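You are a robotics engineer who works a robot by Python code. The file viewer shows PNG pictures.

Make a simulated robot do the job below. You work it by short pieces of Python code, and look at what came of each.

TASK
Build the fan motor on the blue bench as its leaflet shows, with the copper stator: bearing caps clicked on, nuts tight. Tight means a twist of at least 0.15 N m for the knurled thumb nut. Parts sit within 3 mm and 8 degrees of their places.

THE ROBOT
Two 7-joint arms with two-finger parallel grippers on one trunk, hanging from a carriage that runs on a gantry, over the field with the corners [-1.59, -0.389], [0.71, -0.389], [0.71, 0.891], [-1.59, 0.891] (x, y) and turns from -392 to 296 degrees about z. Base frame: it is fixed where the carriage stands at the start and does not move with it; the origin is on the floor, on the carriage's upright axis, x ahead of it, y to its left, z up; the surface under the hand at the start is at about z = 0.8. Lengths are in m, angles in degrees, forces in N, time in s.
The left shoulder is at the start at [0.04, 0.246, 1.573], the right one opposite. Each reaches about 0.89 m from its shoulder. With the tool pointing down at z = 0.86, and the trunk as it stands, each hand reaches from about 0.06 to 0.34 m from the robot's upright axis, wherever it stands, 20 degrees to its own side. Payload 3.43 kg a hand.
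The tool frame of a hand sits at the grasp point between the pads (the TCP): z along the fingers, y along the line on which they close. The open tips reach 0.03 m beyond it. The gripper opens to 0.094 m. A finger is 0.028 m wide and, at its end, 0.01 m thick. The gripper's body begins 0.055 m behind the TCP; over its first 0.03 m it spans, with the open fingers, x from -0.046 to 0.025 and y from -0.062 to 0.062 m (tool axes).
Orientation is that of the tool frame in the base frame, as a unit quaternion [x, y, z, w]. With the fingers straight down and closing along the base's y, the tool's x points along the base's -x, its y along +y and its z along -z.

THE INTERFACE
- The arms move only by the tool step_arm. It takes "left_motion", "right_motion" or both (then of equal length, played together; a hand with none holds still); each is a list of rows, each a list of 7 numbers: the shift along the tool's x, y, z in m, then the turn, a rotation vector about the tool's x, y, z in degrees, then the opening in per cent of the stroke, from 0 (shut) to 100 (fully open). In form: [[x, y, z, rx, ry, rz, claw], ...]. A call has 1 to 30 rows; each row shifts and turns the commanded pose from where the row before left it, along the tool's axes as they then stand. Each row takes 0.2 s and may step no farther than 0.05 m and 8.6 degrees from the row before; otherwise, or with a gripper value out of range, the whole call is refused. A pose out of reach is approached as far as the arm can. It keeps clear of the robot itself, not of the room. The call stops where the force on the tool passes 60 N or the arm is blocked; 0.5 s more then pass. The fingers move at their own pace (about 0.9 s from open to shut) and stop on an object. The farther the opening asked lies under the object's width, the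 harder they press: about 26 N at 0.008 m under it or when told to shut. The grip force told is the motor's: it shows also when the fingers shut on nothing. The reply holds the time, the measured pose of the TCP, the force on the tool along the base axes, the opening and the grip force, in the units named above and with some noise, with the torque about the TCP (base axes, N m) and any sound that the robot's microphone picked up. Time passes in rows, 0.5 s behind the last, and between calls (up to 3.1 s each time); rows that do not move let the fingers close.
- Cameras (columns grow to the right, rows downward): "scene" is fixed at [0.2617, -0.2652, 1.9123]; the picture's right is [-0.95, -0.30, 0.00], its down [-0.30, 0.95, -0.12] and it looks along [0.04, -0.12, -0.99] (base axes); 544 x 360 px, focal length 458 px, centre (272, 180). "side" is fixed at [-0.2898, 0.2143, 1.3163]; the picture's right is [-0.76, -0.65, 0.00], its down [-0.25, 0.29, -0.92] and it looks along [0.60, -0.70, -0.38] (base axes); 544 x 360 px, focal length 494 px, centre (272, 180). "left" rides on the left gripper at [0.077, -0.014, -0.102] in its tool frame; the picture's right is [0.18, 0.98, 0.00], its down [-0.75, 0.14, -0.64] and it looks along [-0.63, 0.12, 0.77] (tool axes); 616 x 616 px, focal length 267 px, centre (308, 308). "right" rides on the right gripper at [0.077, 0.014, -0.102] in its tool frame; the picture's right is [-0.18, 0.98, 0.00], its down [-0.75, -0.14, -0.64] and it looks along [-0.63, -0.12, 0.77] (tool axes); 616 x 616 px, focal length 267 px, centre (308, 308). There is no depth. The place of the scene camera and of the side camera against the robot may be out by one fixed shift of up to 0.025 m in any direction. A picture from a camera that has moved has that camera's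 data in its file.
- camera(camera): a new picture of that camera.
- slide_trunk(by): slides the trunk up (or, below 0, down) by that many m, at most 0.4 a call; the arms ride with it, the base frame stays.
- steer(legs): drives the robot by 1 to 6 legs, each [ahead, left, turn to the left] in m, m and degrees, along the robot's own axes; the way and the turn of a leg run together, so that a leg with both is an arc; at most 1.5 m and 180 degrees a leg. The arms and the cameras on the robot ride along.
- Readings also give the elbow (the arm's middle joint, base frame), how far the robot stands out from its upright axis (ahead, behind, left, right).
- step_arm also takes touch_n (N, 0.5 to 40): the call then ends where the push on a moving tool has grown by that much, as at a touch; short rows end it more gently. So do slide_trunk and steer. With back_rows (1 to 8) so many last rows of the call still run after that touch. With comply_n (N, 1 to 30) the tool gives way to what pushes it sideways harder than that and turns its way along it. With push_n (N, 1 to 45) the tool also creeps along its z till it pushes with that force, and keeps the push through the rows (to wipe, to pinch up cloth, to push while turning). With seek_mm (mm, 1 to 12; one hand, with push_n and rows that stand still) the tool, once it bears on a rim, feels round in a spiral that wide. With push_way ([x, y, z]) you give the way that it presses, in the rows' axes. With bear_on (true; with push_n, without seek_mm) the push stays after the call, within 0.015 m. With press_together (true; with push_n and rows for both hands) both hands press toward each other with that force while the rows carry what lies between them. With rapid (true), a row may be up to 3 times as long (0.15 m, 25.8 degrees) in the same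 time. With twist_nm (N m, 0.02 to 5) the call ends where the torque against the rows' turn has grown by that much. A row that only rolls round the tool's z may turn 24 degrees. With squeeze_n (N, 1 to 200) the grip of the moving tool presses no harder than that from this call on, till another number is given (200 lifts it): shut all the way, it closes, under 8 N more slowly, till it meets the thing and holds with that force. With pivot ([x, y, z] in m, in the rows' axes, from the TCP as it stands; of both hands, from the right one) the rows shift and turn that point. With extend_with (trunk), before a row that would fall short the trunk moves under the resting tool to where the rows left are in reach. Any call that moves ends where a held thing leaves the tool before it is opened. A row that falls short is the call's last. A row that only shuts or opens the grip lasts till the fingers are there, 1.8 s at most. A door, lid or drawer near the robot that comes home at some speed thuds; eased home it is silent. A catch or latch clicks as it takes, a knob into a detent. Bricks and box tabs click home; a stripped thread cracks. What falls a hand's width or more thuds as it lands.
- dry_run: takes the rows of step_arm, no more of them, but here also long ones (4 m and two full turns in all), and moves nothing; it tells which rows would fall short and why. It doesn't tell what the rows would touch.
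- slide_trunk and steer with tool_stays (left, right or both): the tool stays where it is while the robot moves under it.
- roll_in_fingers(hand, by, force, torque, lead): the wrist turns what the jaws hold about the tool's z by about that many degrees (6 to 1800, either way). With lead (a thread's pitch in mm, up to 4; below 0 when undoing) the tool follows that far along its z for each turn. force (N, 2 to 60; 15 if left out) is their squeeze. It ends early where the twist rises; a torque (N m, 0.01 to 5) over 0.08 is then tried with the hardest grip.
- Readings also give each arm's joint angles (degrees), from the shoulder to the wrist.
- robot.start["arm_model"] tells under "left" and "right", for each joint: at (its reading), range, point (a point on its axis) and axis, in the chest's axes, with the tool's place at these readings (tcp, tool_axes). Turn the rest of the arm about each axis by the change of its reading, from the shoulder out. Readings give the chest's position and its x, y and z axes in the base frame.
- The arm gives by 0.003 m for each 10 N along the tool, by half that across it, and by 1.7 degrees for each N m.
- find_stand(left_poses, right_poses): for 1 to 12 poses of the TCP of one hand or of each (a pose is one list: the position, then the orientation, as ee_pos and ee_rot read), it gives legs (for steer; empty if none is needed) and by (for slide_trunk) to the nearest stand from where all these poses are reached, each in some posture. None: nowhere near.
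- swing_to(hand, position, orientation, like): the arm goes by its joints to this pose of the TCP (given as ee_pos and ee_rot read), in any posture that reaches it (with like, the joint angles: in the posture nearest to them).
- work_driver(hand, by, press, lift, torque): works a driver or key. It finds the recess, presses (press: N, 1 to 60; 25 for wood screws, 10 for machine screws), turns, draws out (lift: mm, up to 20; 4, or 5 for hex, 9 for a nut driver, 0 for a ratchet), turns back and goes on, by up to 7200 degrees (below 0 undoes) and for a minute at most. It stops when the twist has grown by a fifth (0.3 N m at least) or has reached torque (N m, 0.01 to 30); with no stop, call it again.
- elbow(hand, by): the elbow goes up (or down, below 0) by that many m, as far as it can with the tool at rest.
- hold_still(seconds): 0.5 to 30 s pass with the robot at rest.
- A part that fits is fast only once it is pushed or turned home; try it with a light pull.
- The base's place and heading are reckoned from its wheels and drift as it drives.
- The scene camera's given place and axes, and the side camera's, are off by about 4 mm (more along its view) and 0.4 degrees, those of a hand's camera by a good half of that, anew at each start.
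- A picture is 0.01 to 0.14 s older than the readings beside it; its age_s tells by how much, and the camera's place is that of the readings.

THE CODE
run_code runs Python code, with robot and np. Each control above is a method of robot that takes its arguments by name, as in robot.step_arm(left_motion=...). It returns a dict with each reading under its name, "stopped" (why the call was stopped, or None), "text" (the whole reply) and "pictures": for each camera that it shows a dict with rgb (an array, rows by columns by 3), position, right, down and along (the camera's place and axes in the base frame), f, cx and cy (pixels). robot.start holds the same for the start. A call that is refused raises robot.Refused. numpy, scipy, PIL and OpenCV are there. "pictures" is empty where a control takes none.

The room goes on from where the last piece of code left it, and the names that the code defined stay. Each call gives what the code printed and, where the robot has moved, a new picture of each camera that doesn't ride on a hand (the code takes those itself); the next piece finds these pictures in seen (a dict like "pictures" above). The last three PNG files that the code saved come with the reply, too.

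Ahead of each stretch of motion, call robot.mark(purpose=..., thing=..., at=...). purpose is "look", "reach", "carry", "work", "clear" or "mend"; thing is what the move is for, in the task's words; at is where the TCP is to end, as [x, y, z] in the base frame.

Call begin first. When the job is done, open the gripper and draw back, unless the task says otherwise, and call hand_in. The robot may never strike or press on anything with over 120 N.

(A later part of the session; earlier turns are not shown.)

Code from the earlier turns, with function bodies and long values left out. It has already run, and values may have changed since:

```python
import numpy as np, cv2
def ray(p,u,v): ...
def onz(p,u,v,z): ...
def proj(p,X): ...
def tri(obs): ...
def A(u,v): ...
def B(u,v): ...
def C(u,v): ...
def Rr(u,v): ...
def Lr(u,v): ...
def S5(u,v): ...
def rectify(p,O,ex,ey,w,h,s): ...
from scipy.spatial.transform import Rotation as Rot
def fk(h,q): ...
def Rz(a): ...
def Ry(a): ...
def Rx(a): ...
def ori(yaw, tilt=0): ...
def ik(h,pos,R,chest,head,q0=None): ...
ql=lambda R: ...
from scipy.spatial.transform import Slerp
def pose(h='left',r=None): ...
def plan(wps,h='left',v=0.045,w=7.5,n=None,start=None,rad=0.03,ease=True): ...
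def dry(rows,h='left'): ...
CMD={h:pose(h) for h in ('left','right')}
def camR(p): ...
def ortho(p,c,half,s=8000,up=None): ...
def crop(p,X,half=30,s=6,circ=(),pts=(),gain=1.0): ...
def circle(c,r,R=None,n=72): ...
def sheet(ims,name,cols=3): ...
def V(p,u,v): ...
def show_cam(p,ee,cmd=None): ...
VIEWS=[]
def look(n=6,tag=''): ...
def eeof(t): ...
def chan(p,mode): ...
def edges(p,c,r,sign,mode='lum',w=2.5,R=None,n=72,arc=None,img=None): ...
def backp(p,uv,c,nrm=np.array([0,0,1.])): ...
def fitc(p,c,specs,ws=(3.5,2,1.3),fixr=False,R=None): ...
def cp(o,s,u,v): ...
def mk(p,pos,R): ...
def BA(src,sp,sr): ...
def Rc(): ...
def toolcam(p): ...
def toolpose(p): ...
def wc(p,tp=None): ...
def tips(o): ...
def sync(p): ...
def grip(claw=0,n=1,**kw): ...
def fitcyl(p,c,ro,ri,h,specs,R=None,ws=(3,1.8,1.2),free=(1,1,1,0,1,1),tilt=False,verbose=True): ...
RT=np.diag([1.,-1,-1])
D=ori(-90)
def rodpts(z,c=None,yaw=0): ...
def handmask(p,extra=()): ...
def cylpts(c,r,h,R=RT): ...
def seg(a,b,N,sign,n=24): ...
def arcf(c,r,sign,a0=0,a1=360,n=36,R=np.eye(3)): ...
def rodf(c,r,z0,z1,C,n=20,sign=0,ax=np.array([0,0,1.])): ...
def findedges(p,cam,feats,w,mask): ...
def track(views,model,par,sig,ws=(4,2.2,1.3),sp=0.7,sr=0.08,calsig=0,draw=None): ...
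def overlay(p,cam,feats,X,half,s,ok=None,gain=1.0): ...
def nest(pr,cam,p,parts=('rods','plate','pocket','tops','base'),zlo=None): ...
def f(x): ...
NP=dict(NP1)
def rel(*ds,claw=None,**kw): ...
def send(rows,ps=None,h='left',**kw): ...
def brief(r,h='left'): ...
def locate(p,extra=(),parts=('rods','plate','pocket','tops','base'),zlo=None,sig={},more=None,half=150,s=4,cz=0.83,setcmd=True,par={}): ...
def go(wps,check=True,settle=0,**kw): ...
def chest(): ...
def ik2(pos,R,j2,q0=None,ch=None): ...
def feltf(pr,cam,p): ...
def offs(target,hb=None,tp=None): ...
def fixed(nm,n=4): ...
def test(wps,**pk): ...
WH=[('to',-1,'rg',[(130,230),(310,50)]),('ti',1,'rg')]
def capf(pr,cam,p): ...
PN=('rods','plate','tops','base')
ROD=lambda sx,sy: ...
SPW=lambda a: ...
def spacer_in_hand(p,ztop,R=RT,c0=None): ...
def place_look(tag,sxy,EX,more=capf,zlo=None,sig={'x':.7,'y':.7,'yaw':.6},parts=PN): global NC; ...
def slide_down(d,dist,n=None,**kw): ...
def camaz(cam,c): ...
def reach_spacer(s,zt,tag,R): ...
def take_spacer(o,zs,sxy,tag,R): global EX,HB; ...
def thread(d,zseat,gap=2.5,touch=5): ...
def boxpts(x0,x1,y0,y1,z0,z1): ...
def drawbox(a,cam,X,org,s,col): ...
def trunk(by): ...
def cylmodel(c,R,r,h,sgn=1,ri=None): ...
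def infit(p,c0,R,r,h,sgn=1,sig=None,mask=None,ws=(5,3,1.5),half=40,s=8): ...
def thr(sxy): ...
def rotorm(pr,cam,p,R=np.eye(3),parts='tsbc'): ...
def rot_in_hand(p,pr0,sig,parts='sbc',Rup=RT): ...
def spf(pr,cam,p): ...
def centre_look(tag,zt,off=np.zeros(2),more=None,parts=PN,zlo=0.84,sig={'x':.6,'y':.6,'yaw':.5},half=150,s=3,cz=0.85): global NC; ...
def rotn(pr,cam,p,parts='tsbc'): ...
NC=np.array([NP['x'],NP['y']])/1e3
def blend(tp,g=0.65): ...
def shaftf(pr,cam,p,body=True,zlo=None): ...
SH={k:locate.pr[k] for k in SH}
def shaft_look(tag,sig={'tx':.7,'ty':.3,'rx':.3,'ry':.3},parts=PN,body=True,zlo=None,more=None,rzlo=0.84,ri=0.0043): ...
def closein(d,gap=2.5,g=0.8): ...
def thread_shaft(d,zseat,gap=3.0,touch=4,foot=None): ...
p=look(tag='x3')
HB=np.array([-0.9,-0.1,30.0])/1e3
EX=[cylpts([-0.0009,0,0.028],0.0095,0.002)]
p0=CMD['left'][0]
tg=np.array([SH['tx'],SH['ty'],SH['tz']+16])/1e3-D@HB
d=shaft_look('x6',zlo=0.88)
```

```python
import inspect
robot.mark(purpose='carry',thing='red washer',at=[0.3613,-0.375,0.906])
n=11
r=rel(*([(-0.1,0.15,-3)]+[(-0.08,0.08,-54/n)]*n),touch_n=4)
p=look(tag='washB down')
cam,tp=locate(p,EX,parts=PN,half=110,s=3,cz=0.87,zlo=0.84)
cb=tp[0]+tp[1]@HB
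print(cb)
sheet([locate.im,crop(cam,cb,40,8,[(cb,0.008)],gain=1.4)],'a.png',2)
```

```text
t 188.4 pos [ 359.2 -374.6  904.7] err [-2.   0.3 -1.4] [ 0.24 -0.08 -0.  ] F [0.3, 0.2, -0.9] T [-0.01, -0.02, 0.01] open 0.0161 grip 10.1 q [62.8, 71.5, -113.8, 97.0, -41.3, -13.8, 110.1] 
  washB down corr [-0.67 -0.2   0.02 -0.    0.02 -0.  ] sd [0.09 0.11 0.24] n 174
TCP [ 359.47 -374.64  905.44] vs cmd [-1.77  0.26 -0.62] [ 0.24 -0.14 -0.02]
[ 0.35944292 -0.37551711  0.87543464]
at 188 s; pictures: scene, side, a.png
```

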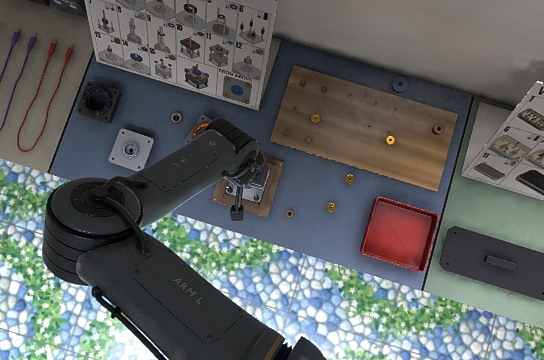

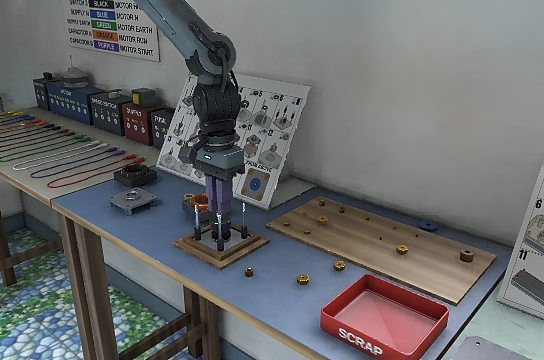

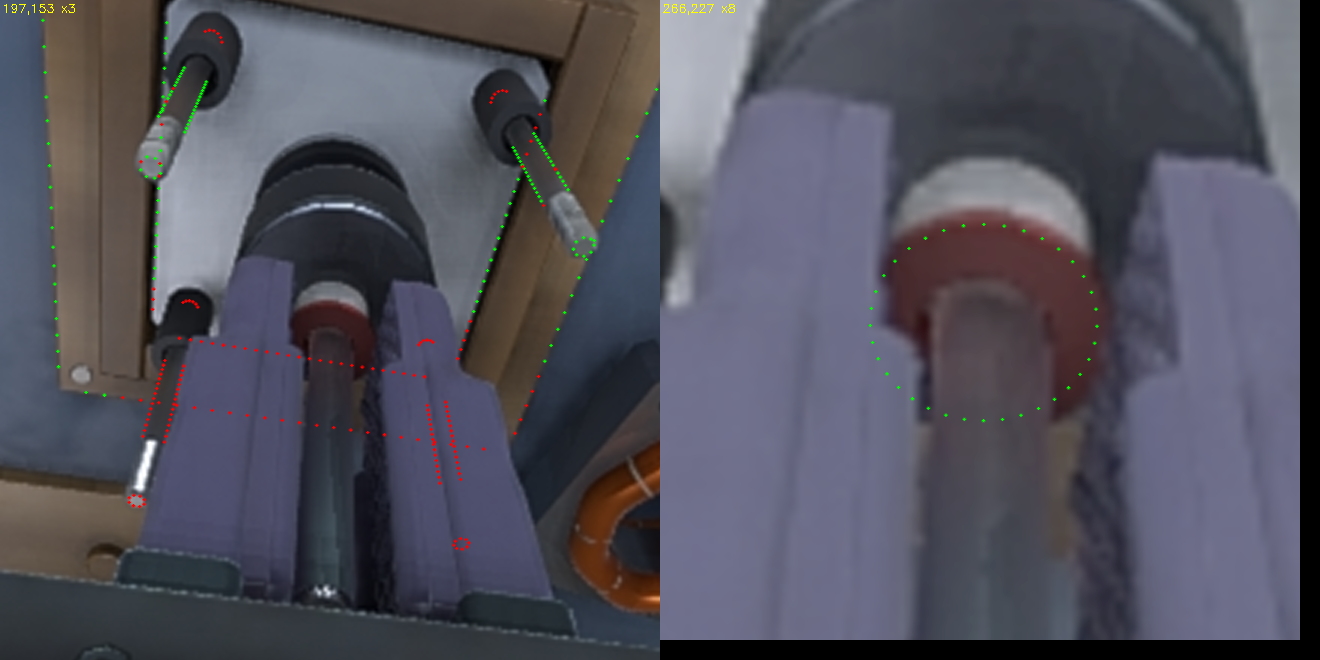

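```python
robot.mark(purpose='clear',thing='red washer',at=[0.36,-0.375,0.995])
r=rel((0.5,0,-1),(0,0,0),(0,0,0),claw=[0,30,30])
p=look(tag='washB released')
cam,tp=locate(p,[],parts=PN,half=110,s=3,cz=0.87,zlo=0.84)
cb=tp[0]+tp[1]@HB
sheet([locate.im,crop(cam,cb,40,8,[(cb,0.008)],gain=1.4)],'a.png',2)
```

```text
t 189.5 pos [ 361.3 -374.5  904.8] err [1.3 0.1 0.4] [ 0.24 -0.08  0.08] F [0.2, 1.4, -0.8] T [0.01, -0.03, -0.02] open 0.0281 grip 0.0 q [62.6, 71.5, -113.8, 96.8, -41.1, -13.6, 109.8] 
  washB released corr [-0.91  0.19  0.07 -0.02  0.   -0.  ] sd [0.09 0.11 0.25] n 159
TCP [ 361.12 -374.23  904.47] vs cmd [1.15 0.41 0.03] [ 0.23 -0.08  0.03]
at 190 s; pictures: scene, side, a.png
```

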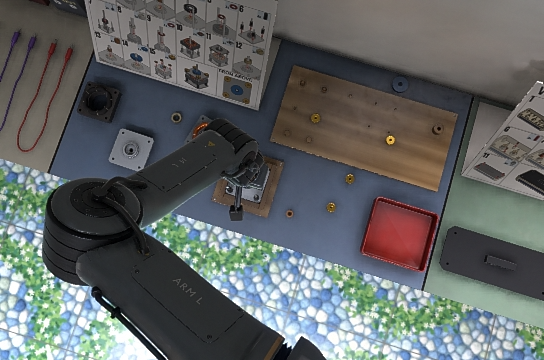

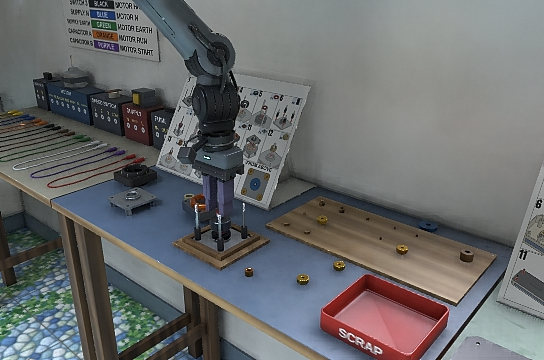

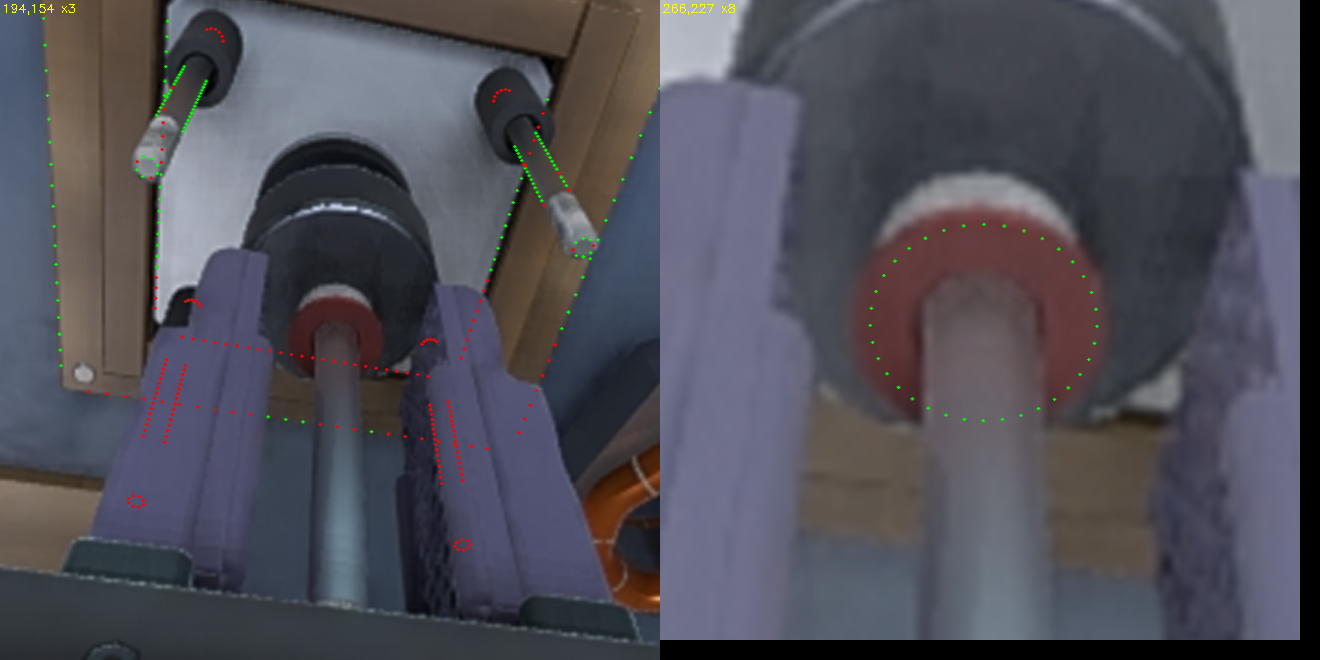

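```python
print(NP,PN,SH)
S0=np.array([0.4816,-0.4449,0.825])
for i,p in enumerate(VIEWS):
    try:
        c=wc(p);uv=proj(c,S0)
        print(i,p['tag'],np.round(c['position'],3),np.round(uv), round(p['open'],3))
    except Exception as e: print(i,e)
```

```text
{'x': np.float64(360.43556690791223), 'y': np.float64(-375.82490545120083), 'yaw': np.float64(-0.3426326655110315), 'zp': np.float64(812.7739655436565), 'hp': np.float64(42.67422177960857), 'rr': np.float64(2.3366911271812216), 'zr': np.float64(820.3397907267803), 'ri': np.float64(13.31369504888452), 'ro': 15.5, 'zt': np.float64(889.6395687094566), 'rt': np.float64(1.5423703640104078), 'hr': 33.0, 'fi': 43.0, 'zf': 817.0, 'bx': np.float64(360.0743683046251), 'by': np.float64(-375.8788822855493), 'bh': np.float64(69.79596250757238), 'zb': np.float64(806.8973089126266), 'byaw': 0.05} ('rods', 'plate', 'tops', 'base') {'rx': np.float64(360.869588042489), 'ry': np.float64(-374.35379158497085), 'tx': np.float64(361.96402443945516), 'ty': np.float64(-376.12458234442295), 'tz': np.float64(940.4214266629748)}
0 L1 [-0.155 -0.438  1.157] [794. 221.] 0.094
1 L2 [ 0.137 -0.412  1.142] [598. 193.] 0.094
2 L3 [ 0.357 -0.311  1.142] [384. 240.] 0.094
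3 L4 [ 0.46  -0.218  1.134] [293. 290.] 0.046
4 L5 [ 0.46  -0.218  1.025] [289. 348.] 0.046
5 g1 [ 0.46  -0.214  0.936] [285. 429.] 0.043
6 g1c [ 0.46  -0.213  0.936] [285. 430.] 0.024
7 n1 [ 0.345 -0.301  0.965] [441. 353.] 0.023
8 n2 [ 0.347 -0.297  0.956] [441. 365.] 0.023
9 n3 [ 0.346 -0.299  0.956] [443. 365.] 0.023
10 n4 [ 0.346 -0.299  0.955] [443. 365.] 0.023
11 n5 [ 0.347 -0.3    0.955] [443. 364.] 0.023
12 n6 [ 0.346 -0.296  0.956] [441. 366.] 0.023
13 n7 [ 0.347 -0.298  0.951] [444. 370.] 0.023
14 n8 [ 0.346 -0.297  0.979] [433. 343.] 0.032
15 b1 [ 0.362 -0.434  0.954] [565. 177.] 0.028
16 b2 [ 0.363 -0.432  0.936] [592. 193.] 0.028
17 b3 [ 0.363 -0.432  0.936] [592. 193.] 0.015
18 b4 [ 0.347 -0.296  0.969] [435. 353.] 0.015
19 b5 [ 0.347 -0.299  0.959] [443. 361.] 0.015
20 b5b [ 0.347 -0.299  0.959] [443. 361.] 0.015
21 b6 [ 0.348 -0.298  0.958] [440. 363.] 0.015
22 b7 [ 0.348 -0.298  0.954] [443. 368.] 0.015
23 b8 [ 0.346 -0.297  0.98 ] [432. 344.] 0.034
24 k1 [ 0.218 -0.606  0.935] [-2006.  1482.] 0.054
25 k2 [ 0.217 -0.613  0.912] [-1181.   984.] 0.053
26 k3 [ 0.216 -0.613  0.912] [-1179.   982.] 0.038
27 k4 [ 0.278 -0.311  0.943] [321. 356.] 0.038
28 k5 [ 0.276 -0.31   0.931] [321. 368.] 0.038
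29 k6 [ 0.276 -0.311  0.931] [322. 369.] 0.038
30 k7 [ 0.274 -0.309  0.922] [320. 372.] 0.038
31 w1 [ 0.184 -0.438  0.946] [249. 447.] 0.028
32 w2 [ 0.185 -0.441  0.931] [249. 463.] 0.029
33 w3 [ 0.186 -0.439  0.931] [247. 463.] 0.017
34 w4 [ 0.184 -0.439  0.961] [252. 433.] 0.017
35 w5 [ 0.286 -0.388  0.964] [197. 369.] 0.017
36 w6 [ 0.285 -0.39   0.958] [198. 375.] 0.017
37 w7 [ 0.286 -0.391  0.959] [198. 375.] 0.017
38 w8 [ 0.284 -0.39   0.98 ] [206. 356.] 0.028
39 s1a [ 0.101 -0.429  1.04 ] [253. 404.] 0.027
40 s1b [ 0.104 -0.427  0.944] [238. 475.] 0.026
41 s1c [ 0.103 -0.427  0.944] [236. 474.] 0.012
42 s1d [ 0.31  -0.356  1.041] [188. 285.] 0.012
43 s1e [ 0.317 -0.356  1.036] [185. 283.] 0.012
44 s1f [ 0.315 -0.355  1.022] [179. 293.] 0.012
45 s1g [ 0.316 -0.356  0.96 ] [150. 342.] 0.023
46 s2a [-0.052 -0.528  0.976] [299. 490.] 0.024
47 s2b [-0.054 -0.533  0.952] [301. 507.] 0.012
48 s2bh [ 0.313 -0.425  1.042] [258. 293.] 0.012
49 s2c [ 0.313 -0.422  1.037] [254. 296.] 0.012
50 s2d [ 0.315 -0.419  0.96 ] [236. 354.] 0.023
51 s3a [-0.092 -0.547  0.98 ] [306. 494.] 0.024
52 s3b [-0.094 -0.545  0.951] [305. 514.] 0.012
53 s3bh [ 0.246 -0.423  1.038] [251. 340.] 0.012
54 s3c [ 0.25  -0.422  1.036] [251. 339.] 0.012
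55 s3d [ 0.25  -0.423  1.031] [251. 343.] 0.012
56 s3e [ 0.25  -0.423  1.031] [251. 343.] 0.012
57 s3f [ 0.249 -0.423  0.958] [238. 402.] 0.023
58 s4a [ 0.234 -0.595  0.911] [1106.  206.] 0.023
59 s4b [ 0.252 -0.62   0.872] [1641.  289.] 0.023
60 s4c [ 0.252 -0.62   0.872] [1636.  289.] 0.012
61 s4d [ 0.191 -0.331  0.969] [234. 234.] 0.012
62 s4e [ 0.187 -0.332  0.962] [235. 240.] 0.012
63 s4f [ 0.186 -0.331  0.96 ] [235. 243.] 0.012
64 s4g [ 0.188 -0.333  0.961] [235. 241.] 0.012
65 s4h [ 0.189 -0.331  0.915] [227. 277.] 0.012
66 s4i [ 0.19  -0.331  0.915] [226. 277.] 0.026
67 r0 [-0.036 -0.608  1.111] [1119.  -50.] 0.032
68 r1 [-0.036 -0.608  1.071] [1296.  -82.] 0.032
69 r2 [-0.034 -0.611  0.998] [1924. -195.] 0.027
70 r3 [-0.033 -0.612  0.999] [1933. -200.] 0.008
71 r4 [-0.032 -0.611  1.098] [1176.  -68.] 0.008
72 r5 [ 0.343 -0.323  1.101] [408. 249.] 0.008
73 r6 [ 0.347 -0.297  1.031] [413. 304.] 0.008
74 r7 [ 0.349 -0.3    1.027] [413. 305.] 0.008
75 r8 [ 0.347 -0.297  1.013] [419. 317.] 0.008
76 r9 [ 0.348 -0.297  1.089] [398. 273.] 0.03
77 v1 [ 0.105 -0.441  0.96 ] [951. 251.] 0.027
78 v2 [ 0.104 -0.442  0.94 ] [1035.  267.] 0.025
79 v3 [ 0.106 -0.442  0.939] [1047.  269.] 0.015
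80 v4 [ 0.346 -0.3    1.081] [402. 276.] 0.015
81 v5 [ 0.348 -0.298  1.075] [401. 280.] 0.015
82 v6 [ 0.35  -0.296  0.999] [421. 329.] 0.028
83 x1 [ 0.054 -0.555  0.952] [1781.  -49.] 0.026
84 x2 [ 0.052 -0.554  0.939] [1973.  -59.] 0.026
85 x3 [ 0.051 -0.554  0.938] [2003.  -64.] 0.016
86 x4 [ 0.348 -0.297  1.089] [396. 275.] 0.016
87 x5 [ 0.347 -0.3    1.074] [402. 279.] 0.016
88 x6 [ 0.348 -0.299  1.063] [403. 286.] 0.016
89 washB down [ 0.346 -0.297  1.006] [422. 323.] 0.016
90 washB released [ 0.348 -0.297  1.005] [420. 323.] 0.028
at 190 s; pictures: none, as the robot has not moved
```

```python
ims=[crop(wc(VIEWS[i]),S0,75,4,gain=1.3) for i in (4,7,27,35,42,48,50,65,76)]
sheet(ims,'a.png',3)
```

```text
at 190 s; pictures: a.png
```

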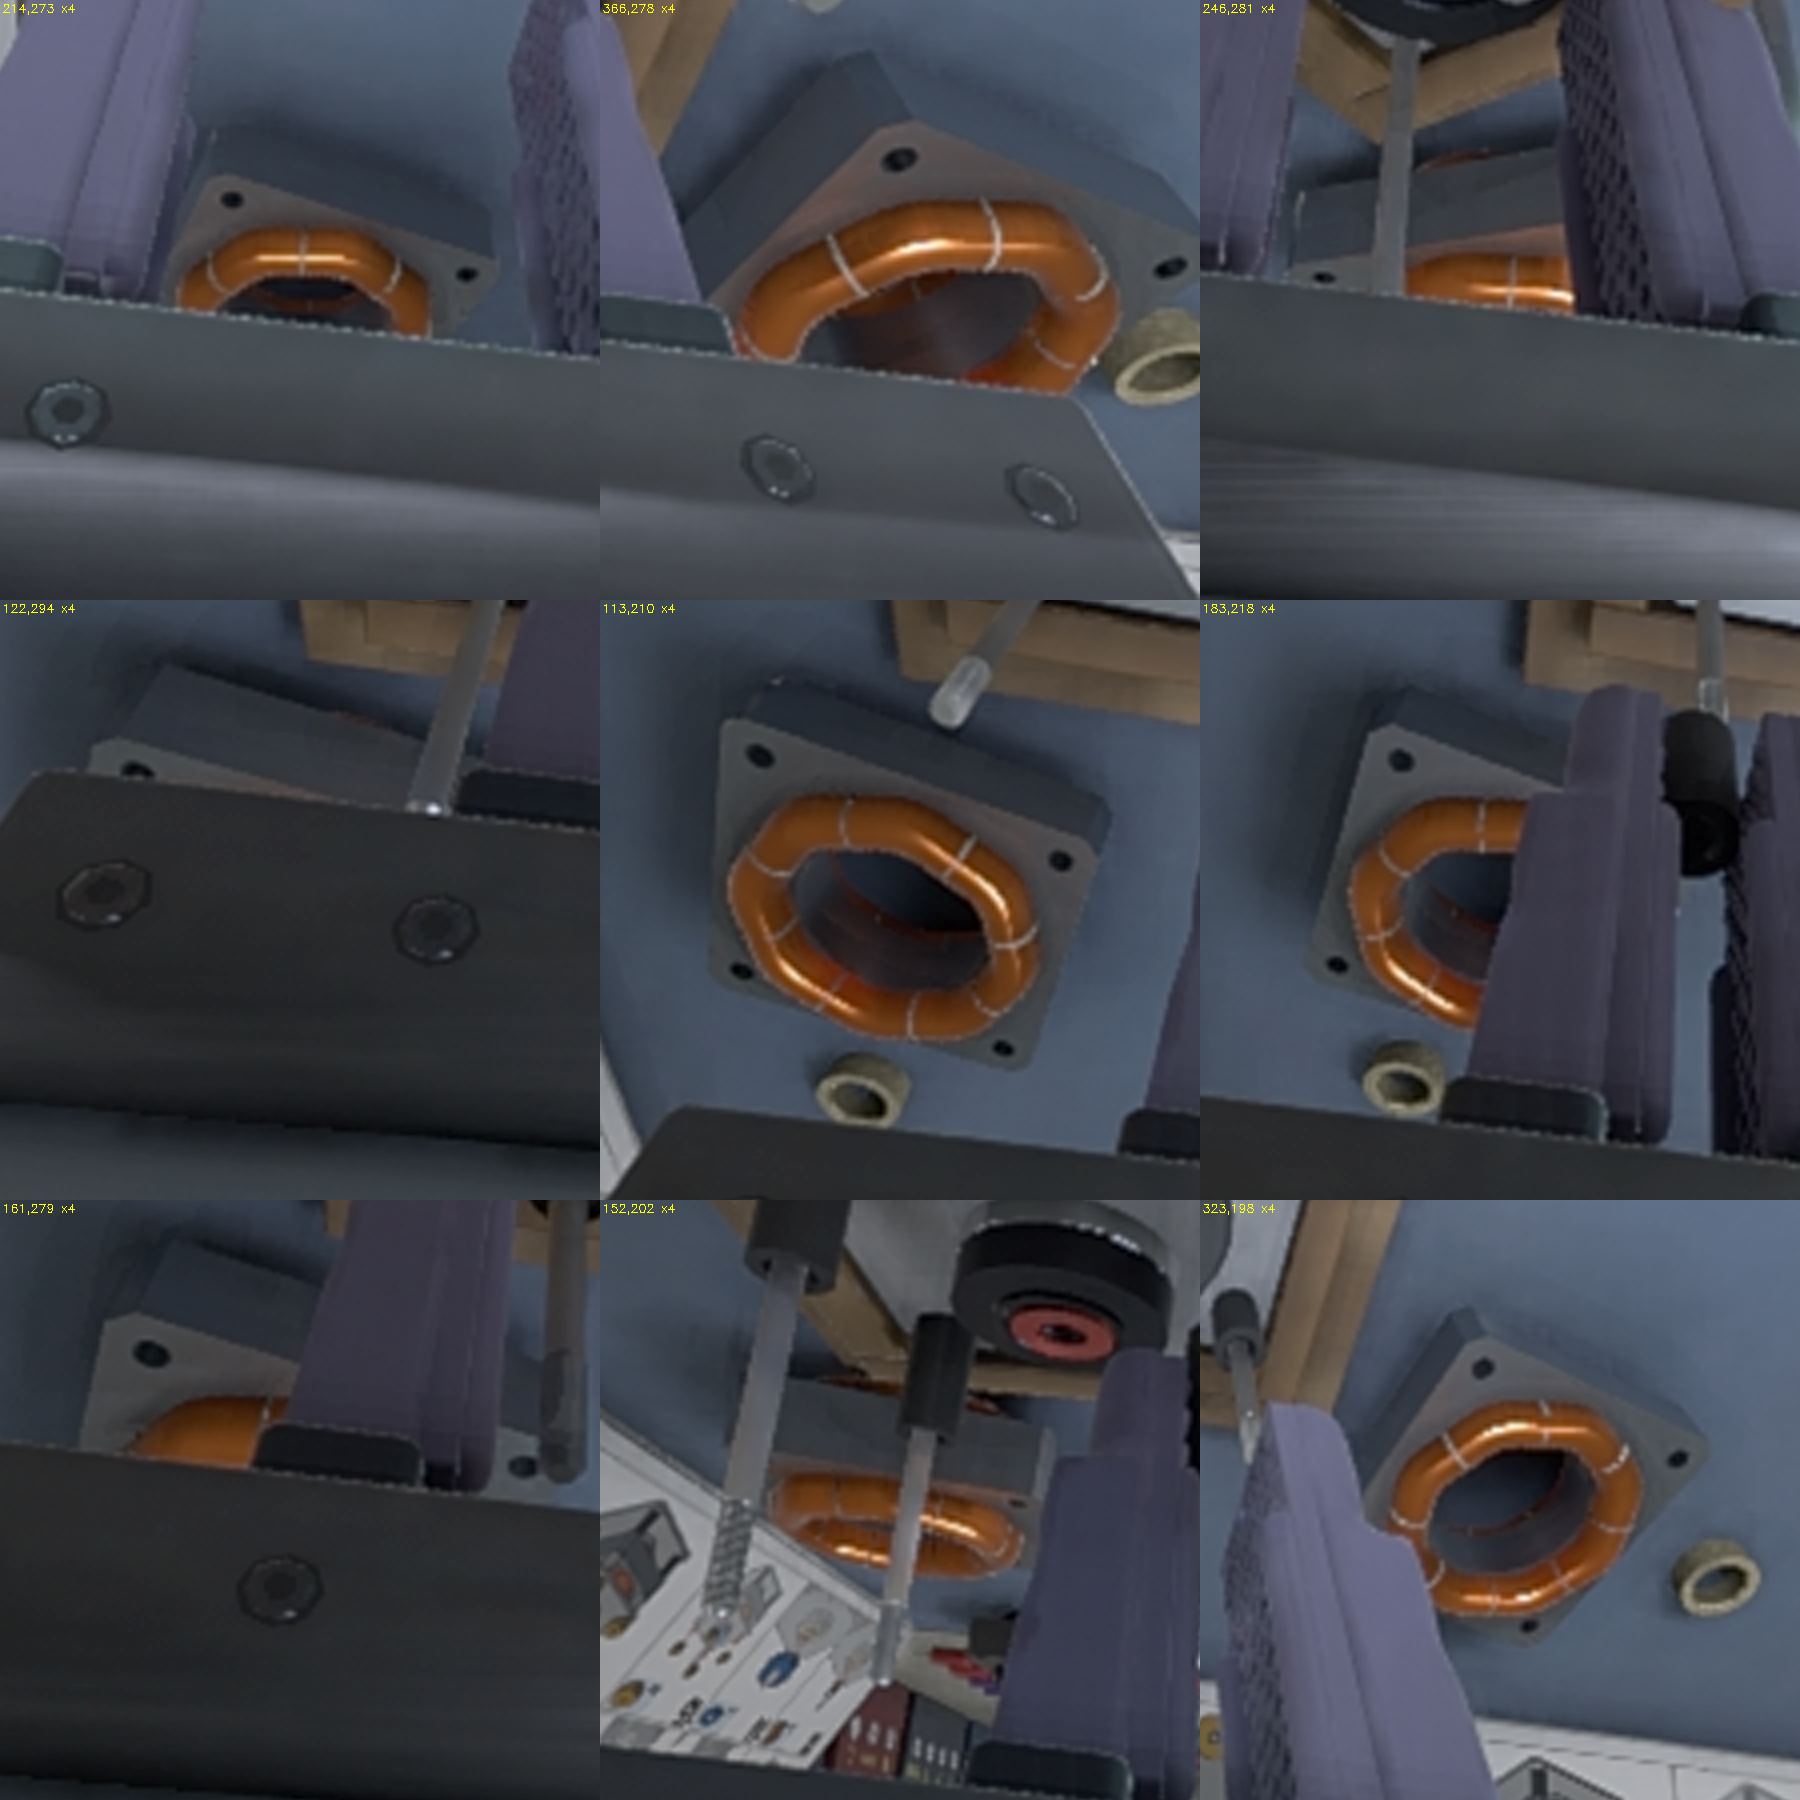

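```python
def px(o,x,y,s=4): return np.array([o[0]+(x+.5)/s-.5,o[1]+(y+.5)/s-.5])
c42=wc(VIEWS[42],VIEWS[42].get('tp'));c76=wc(VIEWS[76],VIEWS[76].get('tp'))
for z in (0.826,0.828,0.830):
    H=np.array([onz(c42,px((113,210),*q),z) for q in [(160,155),(461,260),(403,448),(141,371)]])
    H2=np.array([onz(c76,px((323,198),*q),z) for q in [(283,167),(478,259),(328,426)]])
    print(z,np.round(H[:,:2]*1e3,1).tolist(),np.round(H2[:,:2]*1e3,1).tolist(),np.round(np.linalg.norm(H-np.roll(H,1,0),axis=1)*1e3,1))
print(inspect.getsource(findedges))
```

```text
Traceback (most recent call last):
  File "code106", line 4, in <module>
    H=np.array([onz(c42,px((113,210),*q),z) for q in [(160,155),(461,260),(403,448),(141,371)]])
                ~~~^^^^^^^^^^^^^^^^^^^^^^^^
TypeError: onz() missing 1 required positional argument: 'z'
at 190 s; pictures: none, as the robot has not moved
```

```python
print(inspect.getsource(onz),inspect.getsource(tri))
for z in (0.826,0.828,0.830):
    H=np.array([onz(c42,*px((113,210),*q),z) for q in [(160,155),(461,260),(403,448),(141,371)]])
    H2=np.array([onz(c76,*px((323,198),*q),z) for q in [(283,167),(478,259),(328,426)]])
    print(z,np.round(H[:,:2]*1e3,1).tolist(),np.round(H2[:,:2]*1e3,1).tolist(),np.round(np.linalg.norm(H-np.roll(H,1,0),axis=1)*1e3,1))
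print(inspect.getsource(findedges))
```

```text
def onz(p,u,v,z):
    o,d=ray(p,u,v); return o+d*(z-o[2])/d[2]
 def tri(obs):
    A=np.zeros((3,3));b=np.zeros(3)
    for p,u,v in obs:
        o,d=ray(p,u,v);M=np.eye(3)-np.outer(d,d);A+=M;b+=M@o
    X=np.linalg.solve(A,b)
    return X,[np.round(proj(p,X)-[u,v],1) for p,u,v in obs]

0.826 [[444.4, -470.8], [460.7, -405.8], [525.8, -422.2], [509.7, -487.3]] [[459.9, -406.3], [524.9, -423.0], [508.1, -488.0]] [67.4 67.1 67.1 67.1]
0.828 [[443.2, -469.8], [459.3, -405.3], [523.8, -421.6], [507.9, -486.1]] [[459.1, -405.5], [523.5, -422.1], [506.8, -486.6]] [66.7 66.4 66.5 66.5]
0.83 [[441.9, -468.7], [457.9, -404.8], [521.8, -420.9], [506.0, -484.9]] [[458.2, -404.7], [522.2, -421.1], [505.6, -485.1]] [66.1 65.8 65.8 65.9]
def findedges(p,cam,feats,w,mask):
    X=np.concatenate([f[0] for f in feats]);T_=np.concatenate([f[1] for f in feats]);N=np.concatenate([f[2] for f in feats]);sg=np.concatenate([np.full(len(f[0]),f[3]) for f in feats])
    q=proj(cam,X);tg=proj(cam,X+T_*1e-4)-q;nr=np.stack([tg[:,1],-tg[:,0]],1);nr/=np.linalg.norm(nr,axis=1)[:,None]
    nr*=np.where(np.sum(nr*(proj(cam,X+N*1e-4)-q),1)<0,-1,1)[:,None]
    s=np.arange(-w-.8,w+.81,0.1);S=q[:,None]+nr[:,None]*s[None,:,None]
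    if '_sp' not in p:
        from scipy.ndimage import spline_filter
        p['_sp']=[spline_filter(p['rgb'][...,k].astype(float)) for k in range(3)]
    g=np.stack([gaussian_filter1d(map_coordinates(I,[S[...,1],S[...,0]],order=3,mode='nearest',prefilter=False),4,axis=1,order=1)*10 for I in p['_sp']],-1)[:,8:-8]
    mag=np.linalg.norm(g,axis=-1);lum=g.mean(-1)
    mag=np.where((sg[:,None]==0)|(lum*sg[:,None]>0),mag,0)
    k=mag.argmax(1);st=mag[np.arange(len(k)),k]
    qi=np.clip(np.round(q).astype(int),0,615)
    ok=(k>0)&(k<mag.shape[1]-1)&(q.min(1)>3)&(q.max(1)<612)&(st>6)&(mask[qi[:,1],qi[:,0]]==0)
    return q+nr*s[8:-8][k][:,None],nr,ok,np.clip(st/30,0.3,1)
at 190 s; pictures: none, as the robot has not moved
```

```python
def statf(pr,cam,p,R0=np.eye(3),pre='s',bottom=True):
    R=R0@Rot.from_rotvec(np.radians([pr.get(pre+'ax',0),pr.get(pre+'ay',0),0])).as_matrix()@Rz(pr[pre+'yaw'])
    c=np.array([pr[pre+'x'],pr[pre+'y'],pr[pre+'z']])/1e3;Q=lambda x,y,z:c+R@np.array([x,y,z])/1e3
    fe=[];C=R.T@(cam['position']-c)*1e3;h=pr[pre+'h']
    for sx in (1,-1):
        for sy in (1,-1): fe.append(arcf(Q(sx*33,sy*33,0),pr[pre+'r']/1e3,1,n=12,R=R))
    for N in ([1,0,0],[-1,0,0],[0,-1,0],[0,1,0]):
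        N=np.array(N);T_=np.array([-N[1],N[0],0])
        if C@N>h+10 or abs(C@N)<h:
            fe.append(seg(Q(*(N*h+T_*34)[:2],0),Q(*(N*h-T_*34)[:2],0),R@N,0,24))
            if bottom and C@N>h+25: fe.append(seg(Q(*(N*h+T_*34)[:2],-pr[pre+'t']),Q(*(N*h-T_*34)[:2],-pr[pre+'t']),R@N,0,24))
        elif C@N<0:
            for s in (1,-1): fe.append(seg(Q(*(N*h+s*T_*36)[:2],0),Q(*(N*h+s*T_*28)[:2],0),R@N,0,6))
    return fe
SPAR={'sx':482,'sy':-444.9,'sz':829.5,'syaw':-14.1,'sh':41,'st':20,'sr':2.9}
vs=[(VIEWS[i],handmask(VIEWS[i],[cylpts([0,0,0.05],0.012,0.04)]),VIEWS[i].get('tp') or toolpose(VIEWS[i])) for i in (4,7,35,42,48,76)]
pr,cs=track(vs,statf,SPAR,{'sx':1,'sy':1,'sz':1,'syaw':1,'sh':2,'st':2,'sr':.5},ws=(3,2,1.3),sp=0.4,sr=0.05)
SPAR=pr
sheet([overlay(v[0],c[0],statf(pr,c[0],v[0]),S0,75,4,e[2],gain=1.4) for v,c,e in zip(vs,cs,track.E)],'a.png',3)
```

```text
{'sx': (np.float64(482.51), np.float64(0.29)), 'sy': (np.float64(-445.29), np.float64(0.27)), 'sz': (np.float64(829.26), np.float64(0.36)), 'syaw': (np.float64(-14.11), np.float64(0.13)), 'sh': (np.float64(41.11), np.float64(0.11)), 'st': (np.float64(20.05), np.float64(0.39)), 'sr': (np.float64(2.82), np.float64(0.07))}
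  L5 corr [-0.23 -0.11  0.02 -0.    0.01 -0.01] sd [0.3  0.33 0.33] n 75
  n1 corr [-0.06  0.06 -0.21  0.    0.01 -0.  ] sd [0.29 0.28 0.3 ] n 74
  w5 corr [ 0.13 -0.02  0.14 -0.   -0.    0.  ] sd [0.35 0.4  0.33] n 22
  s1d corr [-0.12 -0.05 -0.02 -0.    0.   -0.01] sd [0.28 0.27 0.32] n 110
  s2bh corr [ 0.14  0.07  0.12  0.   -0.01  0.  ] sd [0.3  0.27 0.35] n 66
  r9 corr [ 0.06  0.11 -0.01  0.   -0.    0.01] sd [0.28 0.29 0.35] n 106
at 190 s; pictures: a.png
```

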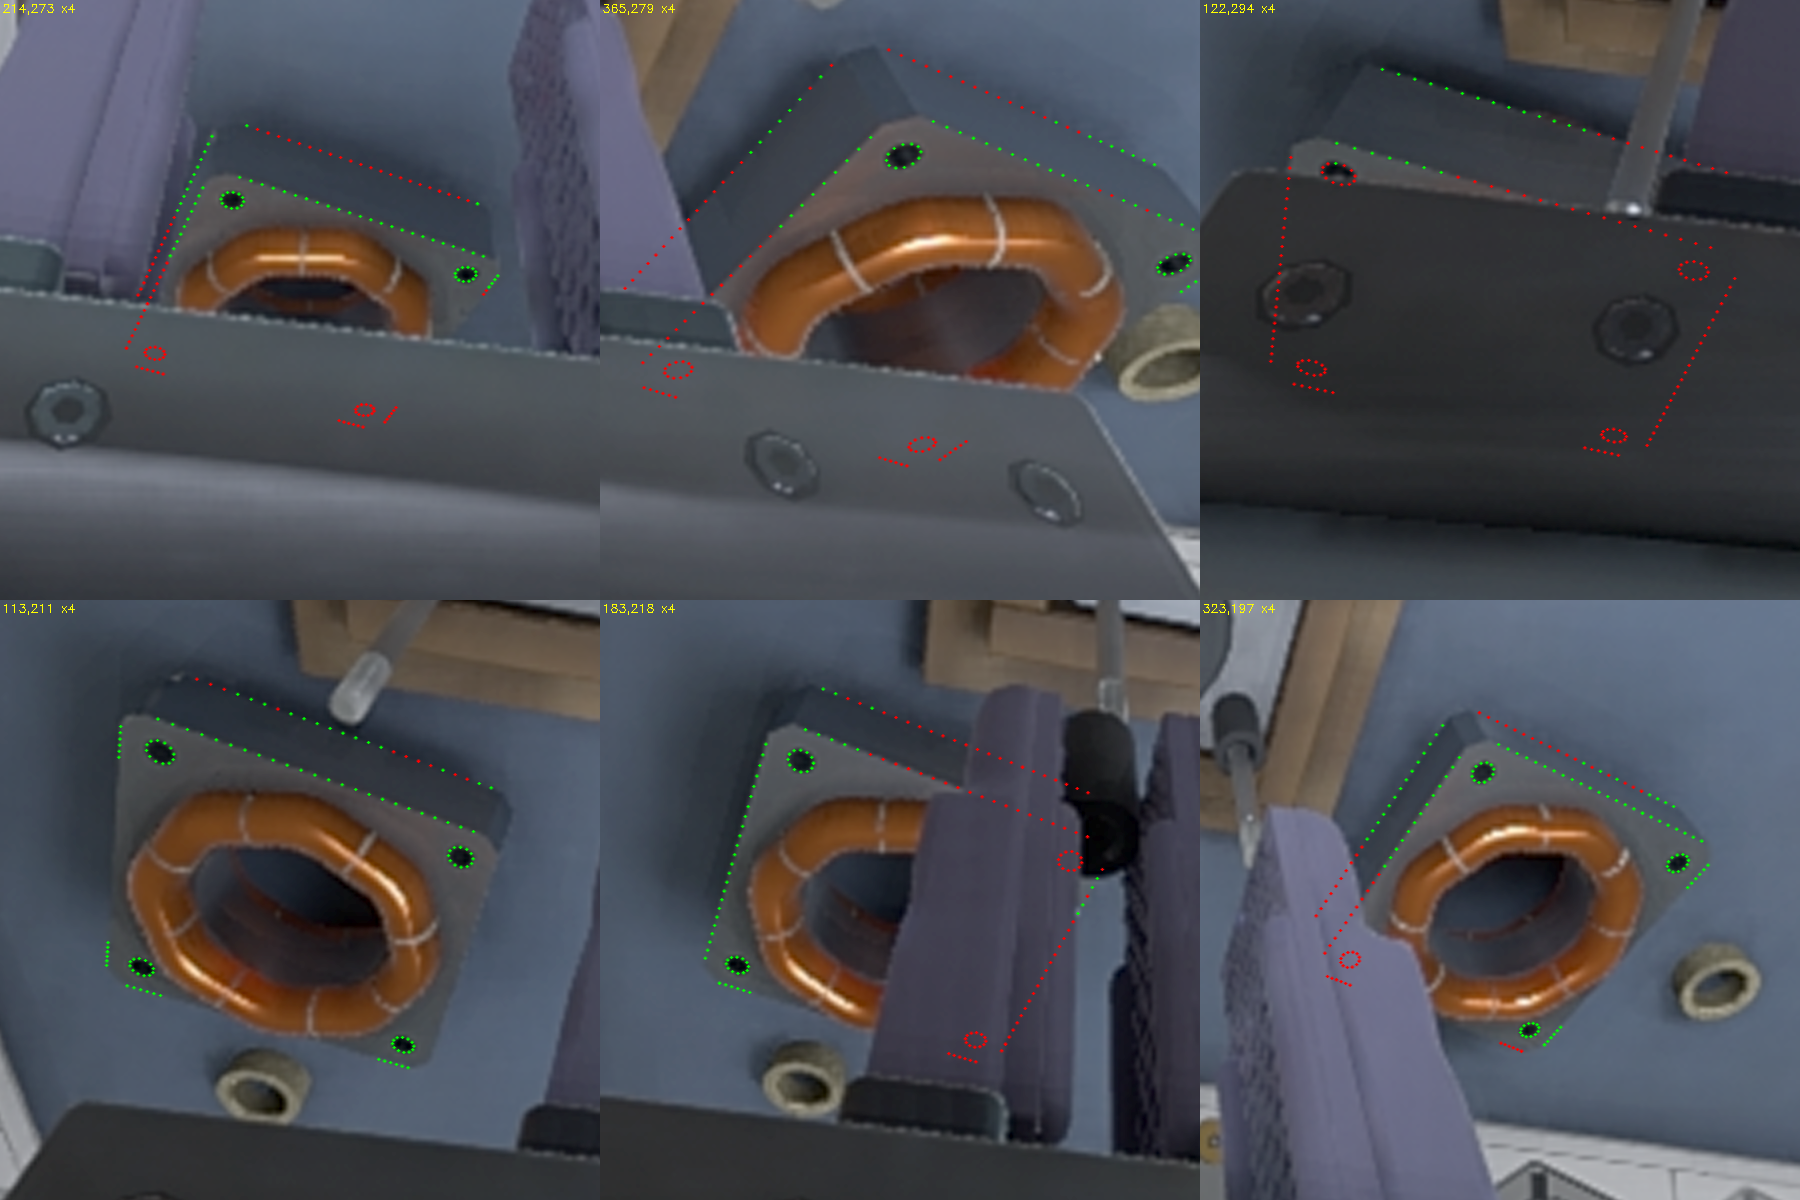

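```python
tcm=toolcam(VIEWS[-2])
def onx(c,u,v,x):
    o,d=ray(c,u,v);return o+d*(x-o[0])/d[0]
print('rib start',onx(tcm,266+(880-660)/8,227+320/8,0.014),'tip',onx(tcm,266+(890-660)/8,227+110/8,0.014),'housing edge',onx(tcm,197+330/3,153+603/3,0.025))
TH=33;KC=np.array([0,0,0.025])
def stpose(c,yaw,dz=0,u0=-0.002,w0=0.006):
    R=ori(yaw-90,TH);f=Rz(yaw-90)@[1,0,0]
    return np.array(c)+f*u0+[0,0,w0+dz]-R@KC,R
SC=np.array([SPAR['sx'],SPAR['sy'],819.1])/1e3
Pg,Rg=stpose(SC,-14.1);Ph,_=stpose(SC,-14.1,0.026)
Pn,Rn=stpose([*NC,0.8468],-0.35)
print(Pg,Ph,Pn)
p0=CMD['left'][0]
wA=[(p0+[0,0,0.085],D,75),(np.array([0.455,-0.41,0.975]),ori(-99,18),100),(Ph,Rg,100)]
test(wA)
test(wA+[(Pg,Rg,100)])
test(wA+[(Pg,Rg,100),(Pg+[0,0,0.15],Rg,100),(Pn+[0,0,0.125],Rn,100),(Pn,Rn,100)],v=0.049,w=8.4)
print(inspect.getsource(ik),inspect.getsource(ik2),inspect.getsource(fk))
```

```text
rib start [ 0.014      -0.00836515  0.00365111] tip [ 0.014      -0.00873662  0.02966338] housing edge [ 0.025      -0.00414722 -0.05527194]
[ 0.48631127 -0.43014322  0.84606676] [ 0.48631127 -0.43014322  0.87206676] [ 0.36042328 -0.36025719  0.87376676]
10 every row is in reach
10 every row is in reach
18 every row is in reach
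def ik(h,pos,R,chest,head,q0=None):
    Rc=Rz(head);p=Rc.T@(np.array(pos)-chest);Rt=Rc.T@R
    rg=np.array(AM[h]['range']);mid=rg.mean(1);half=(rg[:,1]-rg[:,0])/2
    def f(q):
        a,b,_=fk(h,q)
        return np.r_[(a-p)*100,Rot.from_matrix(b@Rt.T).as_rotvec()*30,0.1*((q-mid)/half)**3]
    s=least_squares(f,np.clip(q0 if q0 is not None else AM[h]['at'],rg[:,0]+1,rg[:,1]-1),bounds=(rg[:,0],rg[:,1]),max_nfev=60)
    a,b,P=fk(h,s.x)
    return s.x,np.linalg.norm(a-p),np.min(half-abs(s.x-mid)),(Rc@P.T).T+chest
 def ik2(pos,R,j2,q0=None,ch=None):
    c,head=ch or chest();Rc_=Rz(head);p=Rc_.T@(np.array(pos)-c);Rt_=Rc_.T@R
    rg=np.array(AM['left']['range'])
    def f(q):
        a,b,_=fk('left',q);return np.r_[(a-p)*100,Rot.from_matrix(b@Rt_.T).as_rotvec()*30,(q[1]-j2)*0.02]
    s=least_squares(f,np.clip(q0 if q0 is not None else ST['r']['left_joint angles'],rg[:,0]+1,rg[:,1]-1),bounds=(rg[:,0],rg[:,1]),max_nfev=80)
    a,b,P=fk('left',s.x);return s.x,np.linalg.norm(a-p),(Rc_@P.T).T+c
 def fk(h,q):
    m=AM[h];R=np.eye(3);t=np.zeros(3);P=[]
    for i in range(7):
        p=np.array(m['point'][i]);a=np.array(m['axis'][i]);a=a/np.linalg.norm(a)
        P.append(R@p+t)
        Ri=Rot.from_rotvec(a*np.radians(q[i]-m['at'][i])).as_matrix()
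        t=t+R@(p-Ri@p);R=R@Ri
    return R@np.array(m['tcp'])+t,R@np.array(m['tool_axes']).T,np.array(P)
at 190 s; pictures: scene, side
```

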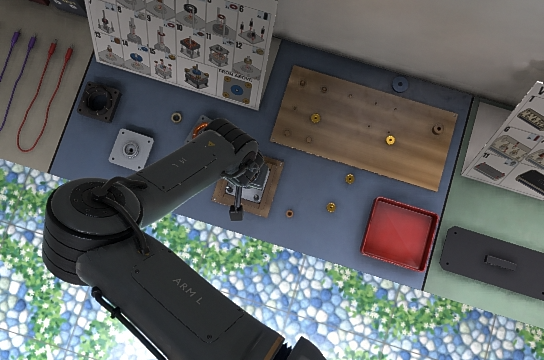

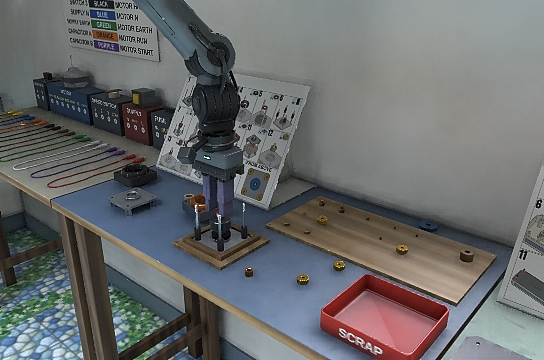

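```python
def boxpts(x0,x1,y0,y1,z0,z1,st=0.004):
    g=[np.linspace(a,b,max(2,int(np.ceil((b-a)/st))+1)) for a,b in ((x0,x1),(y0,y1),(z0,z1))]
    X=np.stack(np.meshgrid(*g,indexing='ij'),-1)
    m=np.zeros(X.shape[:3],bool);m[[0,-1]]=True;m[:,[0,-1]]=True;m[:,:,[0,-1]]=True
    return X[m]
def handpts(o):
    P=[boxpts(-0.046,0.025,-0.062,0.062,-0.11,-0.055),boxpts(0.025,0.10,-0.04,0.012,-0.135,-0.085)]
    for s in (1,-1):
        a,b=sorted((s*o/2,s*(o/2+0.011)));P.append(boxpts(-0.014,0.014,a,b,0.005,0.03,0.002))
        a,b=sorted((s*(o/2-0.002),s*(o/2+0.02)));P.append(boxpts(-0.015,0.015,a,b,-0.055,0.005))
    return np.concatenate(P)
def cyld(X,c,r,z1,z0=0.8):
    dr=np.linalg.norm(X[:,:2]-np.array(c)[:2],axis=1)-r;dz=X[:,2]-z1
    return np.where((dr<0)&(dz<0),np.maximum(dr,dz),np.hypot(np.maximum(dr,0),np.maximum(dz,0))).min()
def clearance(wps,extra=None,**pk):
    rows,ps=plan(wps,**pk);out=[];pp,Rp=CMD['left'] if 'start' not in pk else pk['start']
    for row,(p,R) in zip(rows,ps):
        H=handpts(row[6]*0.00094)
        if extra is not None: H=np.r_[H,extra]
        sl=Slerp([0,1],Rot.from_matrix([Rp,R]));v=[]
        for t in (0.33,0.66,1):
            X=H@sl(t).as_matrix().T+pp+(p-pp)*t
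            v.append([cyld(X,NC,0.004,0.9405),min(cyld(X,ROD(a,b),0.0025,0.8896) for a in (1,-1) for b in (1,-1)),X[:,2].min()-0.8])
        out.append(np.min(v,0));pp,Rp=p,R
    print(np.round(np.array(out).T*1e3).astype(int))
wA=[(p0+[0,0,0.09],D,75),(np.array([0.465,-0.415,0.965]),ori(-100,18),100),(Ph,Rg,100)]
clearance(wA,rad=0.02)
```

```text
[[ 12  22  27  10   7  27  45  55  62]
 [ 15  24  56  68  53  36  22  20  24]
 [ 81 108 143 150 140 122  84  53  39]]
at 190 s; pictures: none, as the robot has not moved
```

```python
wA=[(p0+[0,0,0.10],D,80),(np.array([0.465,-0.415,0.975]),ori(-100,18),100),(Ph,Rg,100)]
clearance(wA,rad=0.02)
robot.mark(purpose='reach',thing='copper stator',at=[float(x) for x in Pg])
r=go(wA,rad=0.02)
p=look(tag='st1')
pr,cs=track([(p,handmask(p),toolpose(p))],statf,SPAR,{'sx':.3,'sy':.3,'syaw':.2},ws=(4,2.2,1.3),sp=0.8,sr=0.06)
cam,tp=cs[0];p['tp']=tp
print(tp[0]*1e3,(Pg-tp[0])*1e3,np.degrees(Rot.from_matrix(tp[1]@Rg.T).as_rotvec()))
sheet([p['rgb'],overlay(p,cam,statf(pr,cam,p),SC,150,3,track.E[0][2],gain=1.4)],'a.png',2)
```

```text
[[ 12  21  31  26  17  20  38  48  56  62]
 [ 15  22  56  78  70  57  34  23  21  24]
 [ 81 106 143 165 155 145 118  81  52  39]]
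t 192.0 pos [ 487.7 -430.7  872.6] err [ 1.4 -0.6  0.5] [-0.12  0.06 -0.06] F [0.0, 0.7, 0.0] T [-0.01, 0.02, 0.02] open 0.0919 grip 0.1 q [46.5, 71.7, -117.8, 70.1, 13.5, 10.0, 86.2] 
{'sx': (np.float64(482.6), np.float64(0.28)), 'sy': (np.float64(-445.29), np.float64(0.28)), 'syaw': (np.float64(-14.12), np.float64(0.14))}
  st1 corr [-0.69  0.03 -0.53  0.01  0.   -0.  ] sd [0.31 0.37 0.23] n 129
[ 487.50035602 -430.58067778  872.67357933] [ -1.18908334   0.43746277 -26.60681513] [-0.06818542  0.07762479 -0.09501935]
at 192 s; pictures: scene, side, a.png
```

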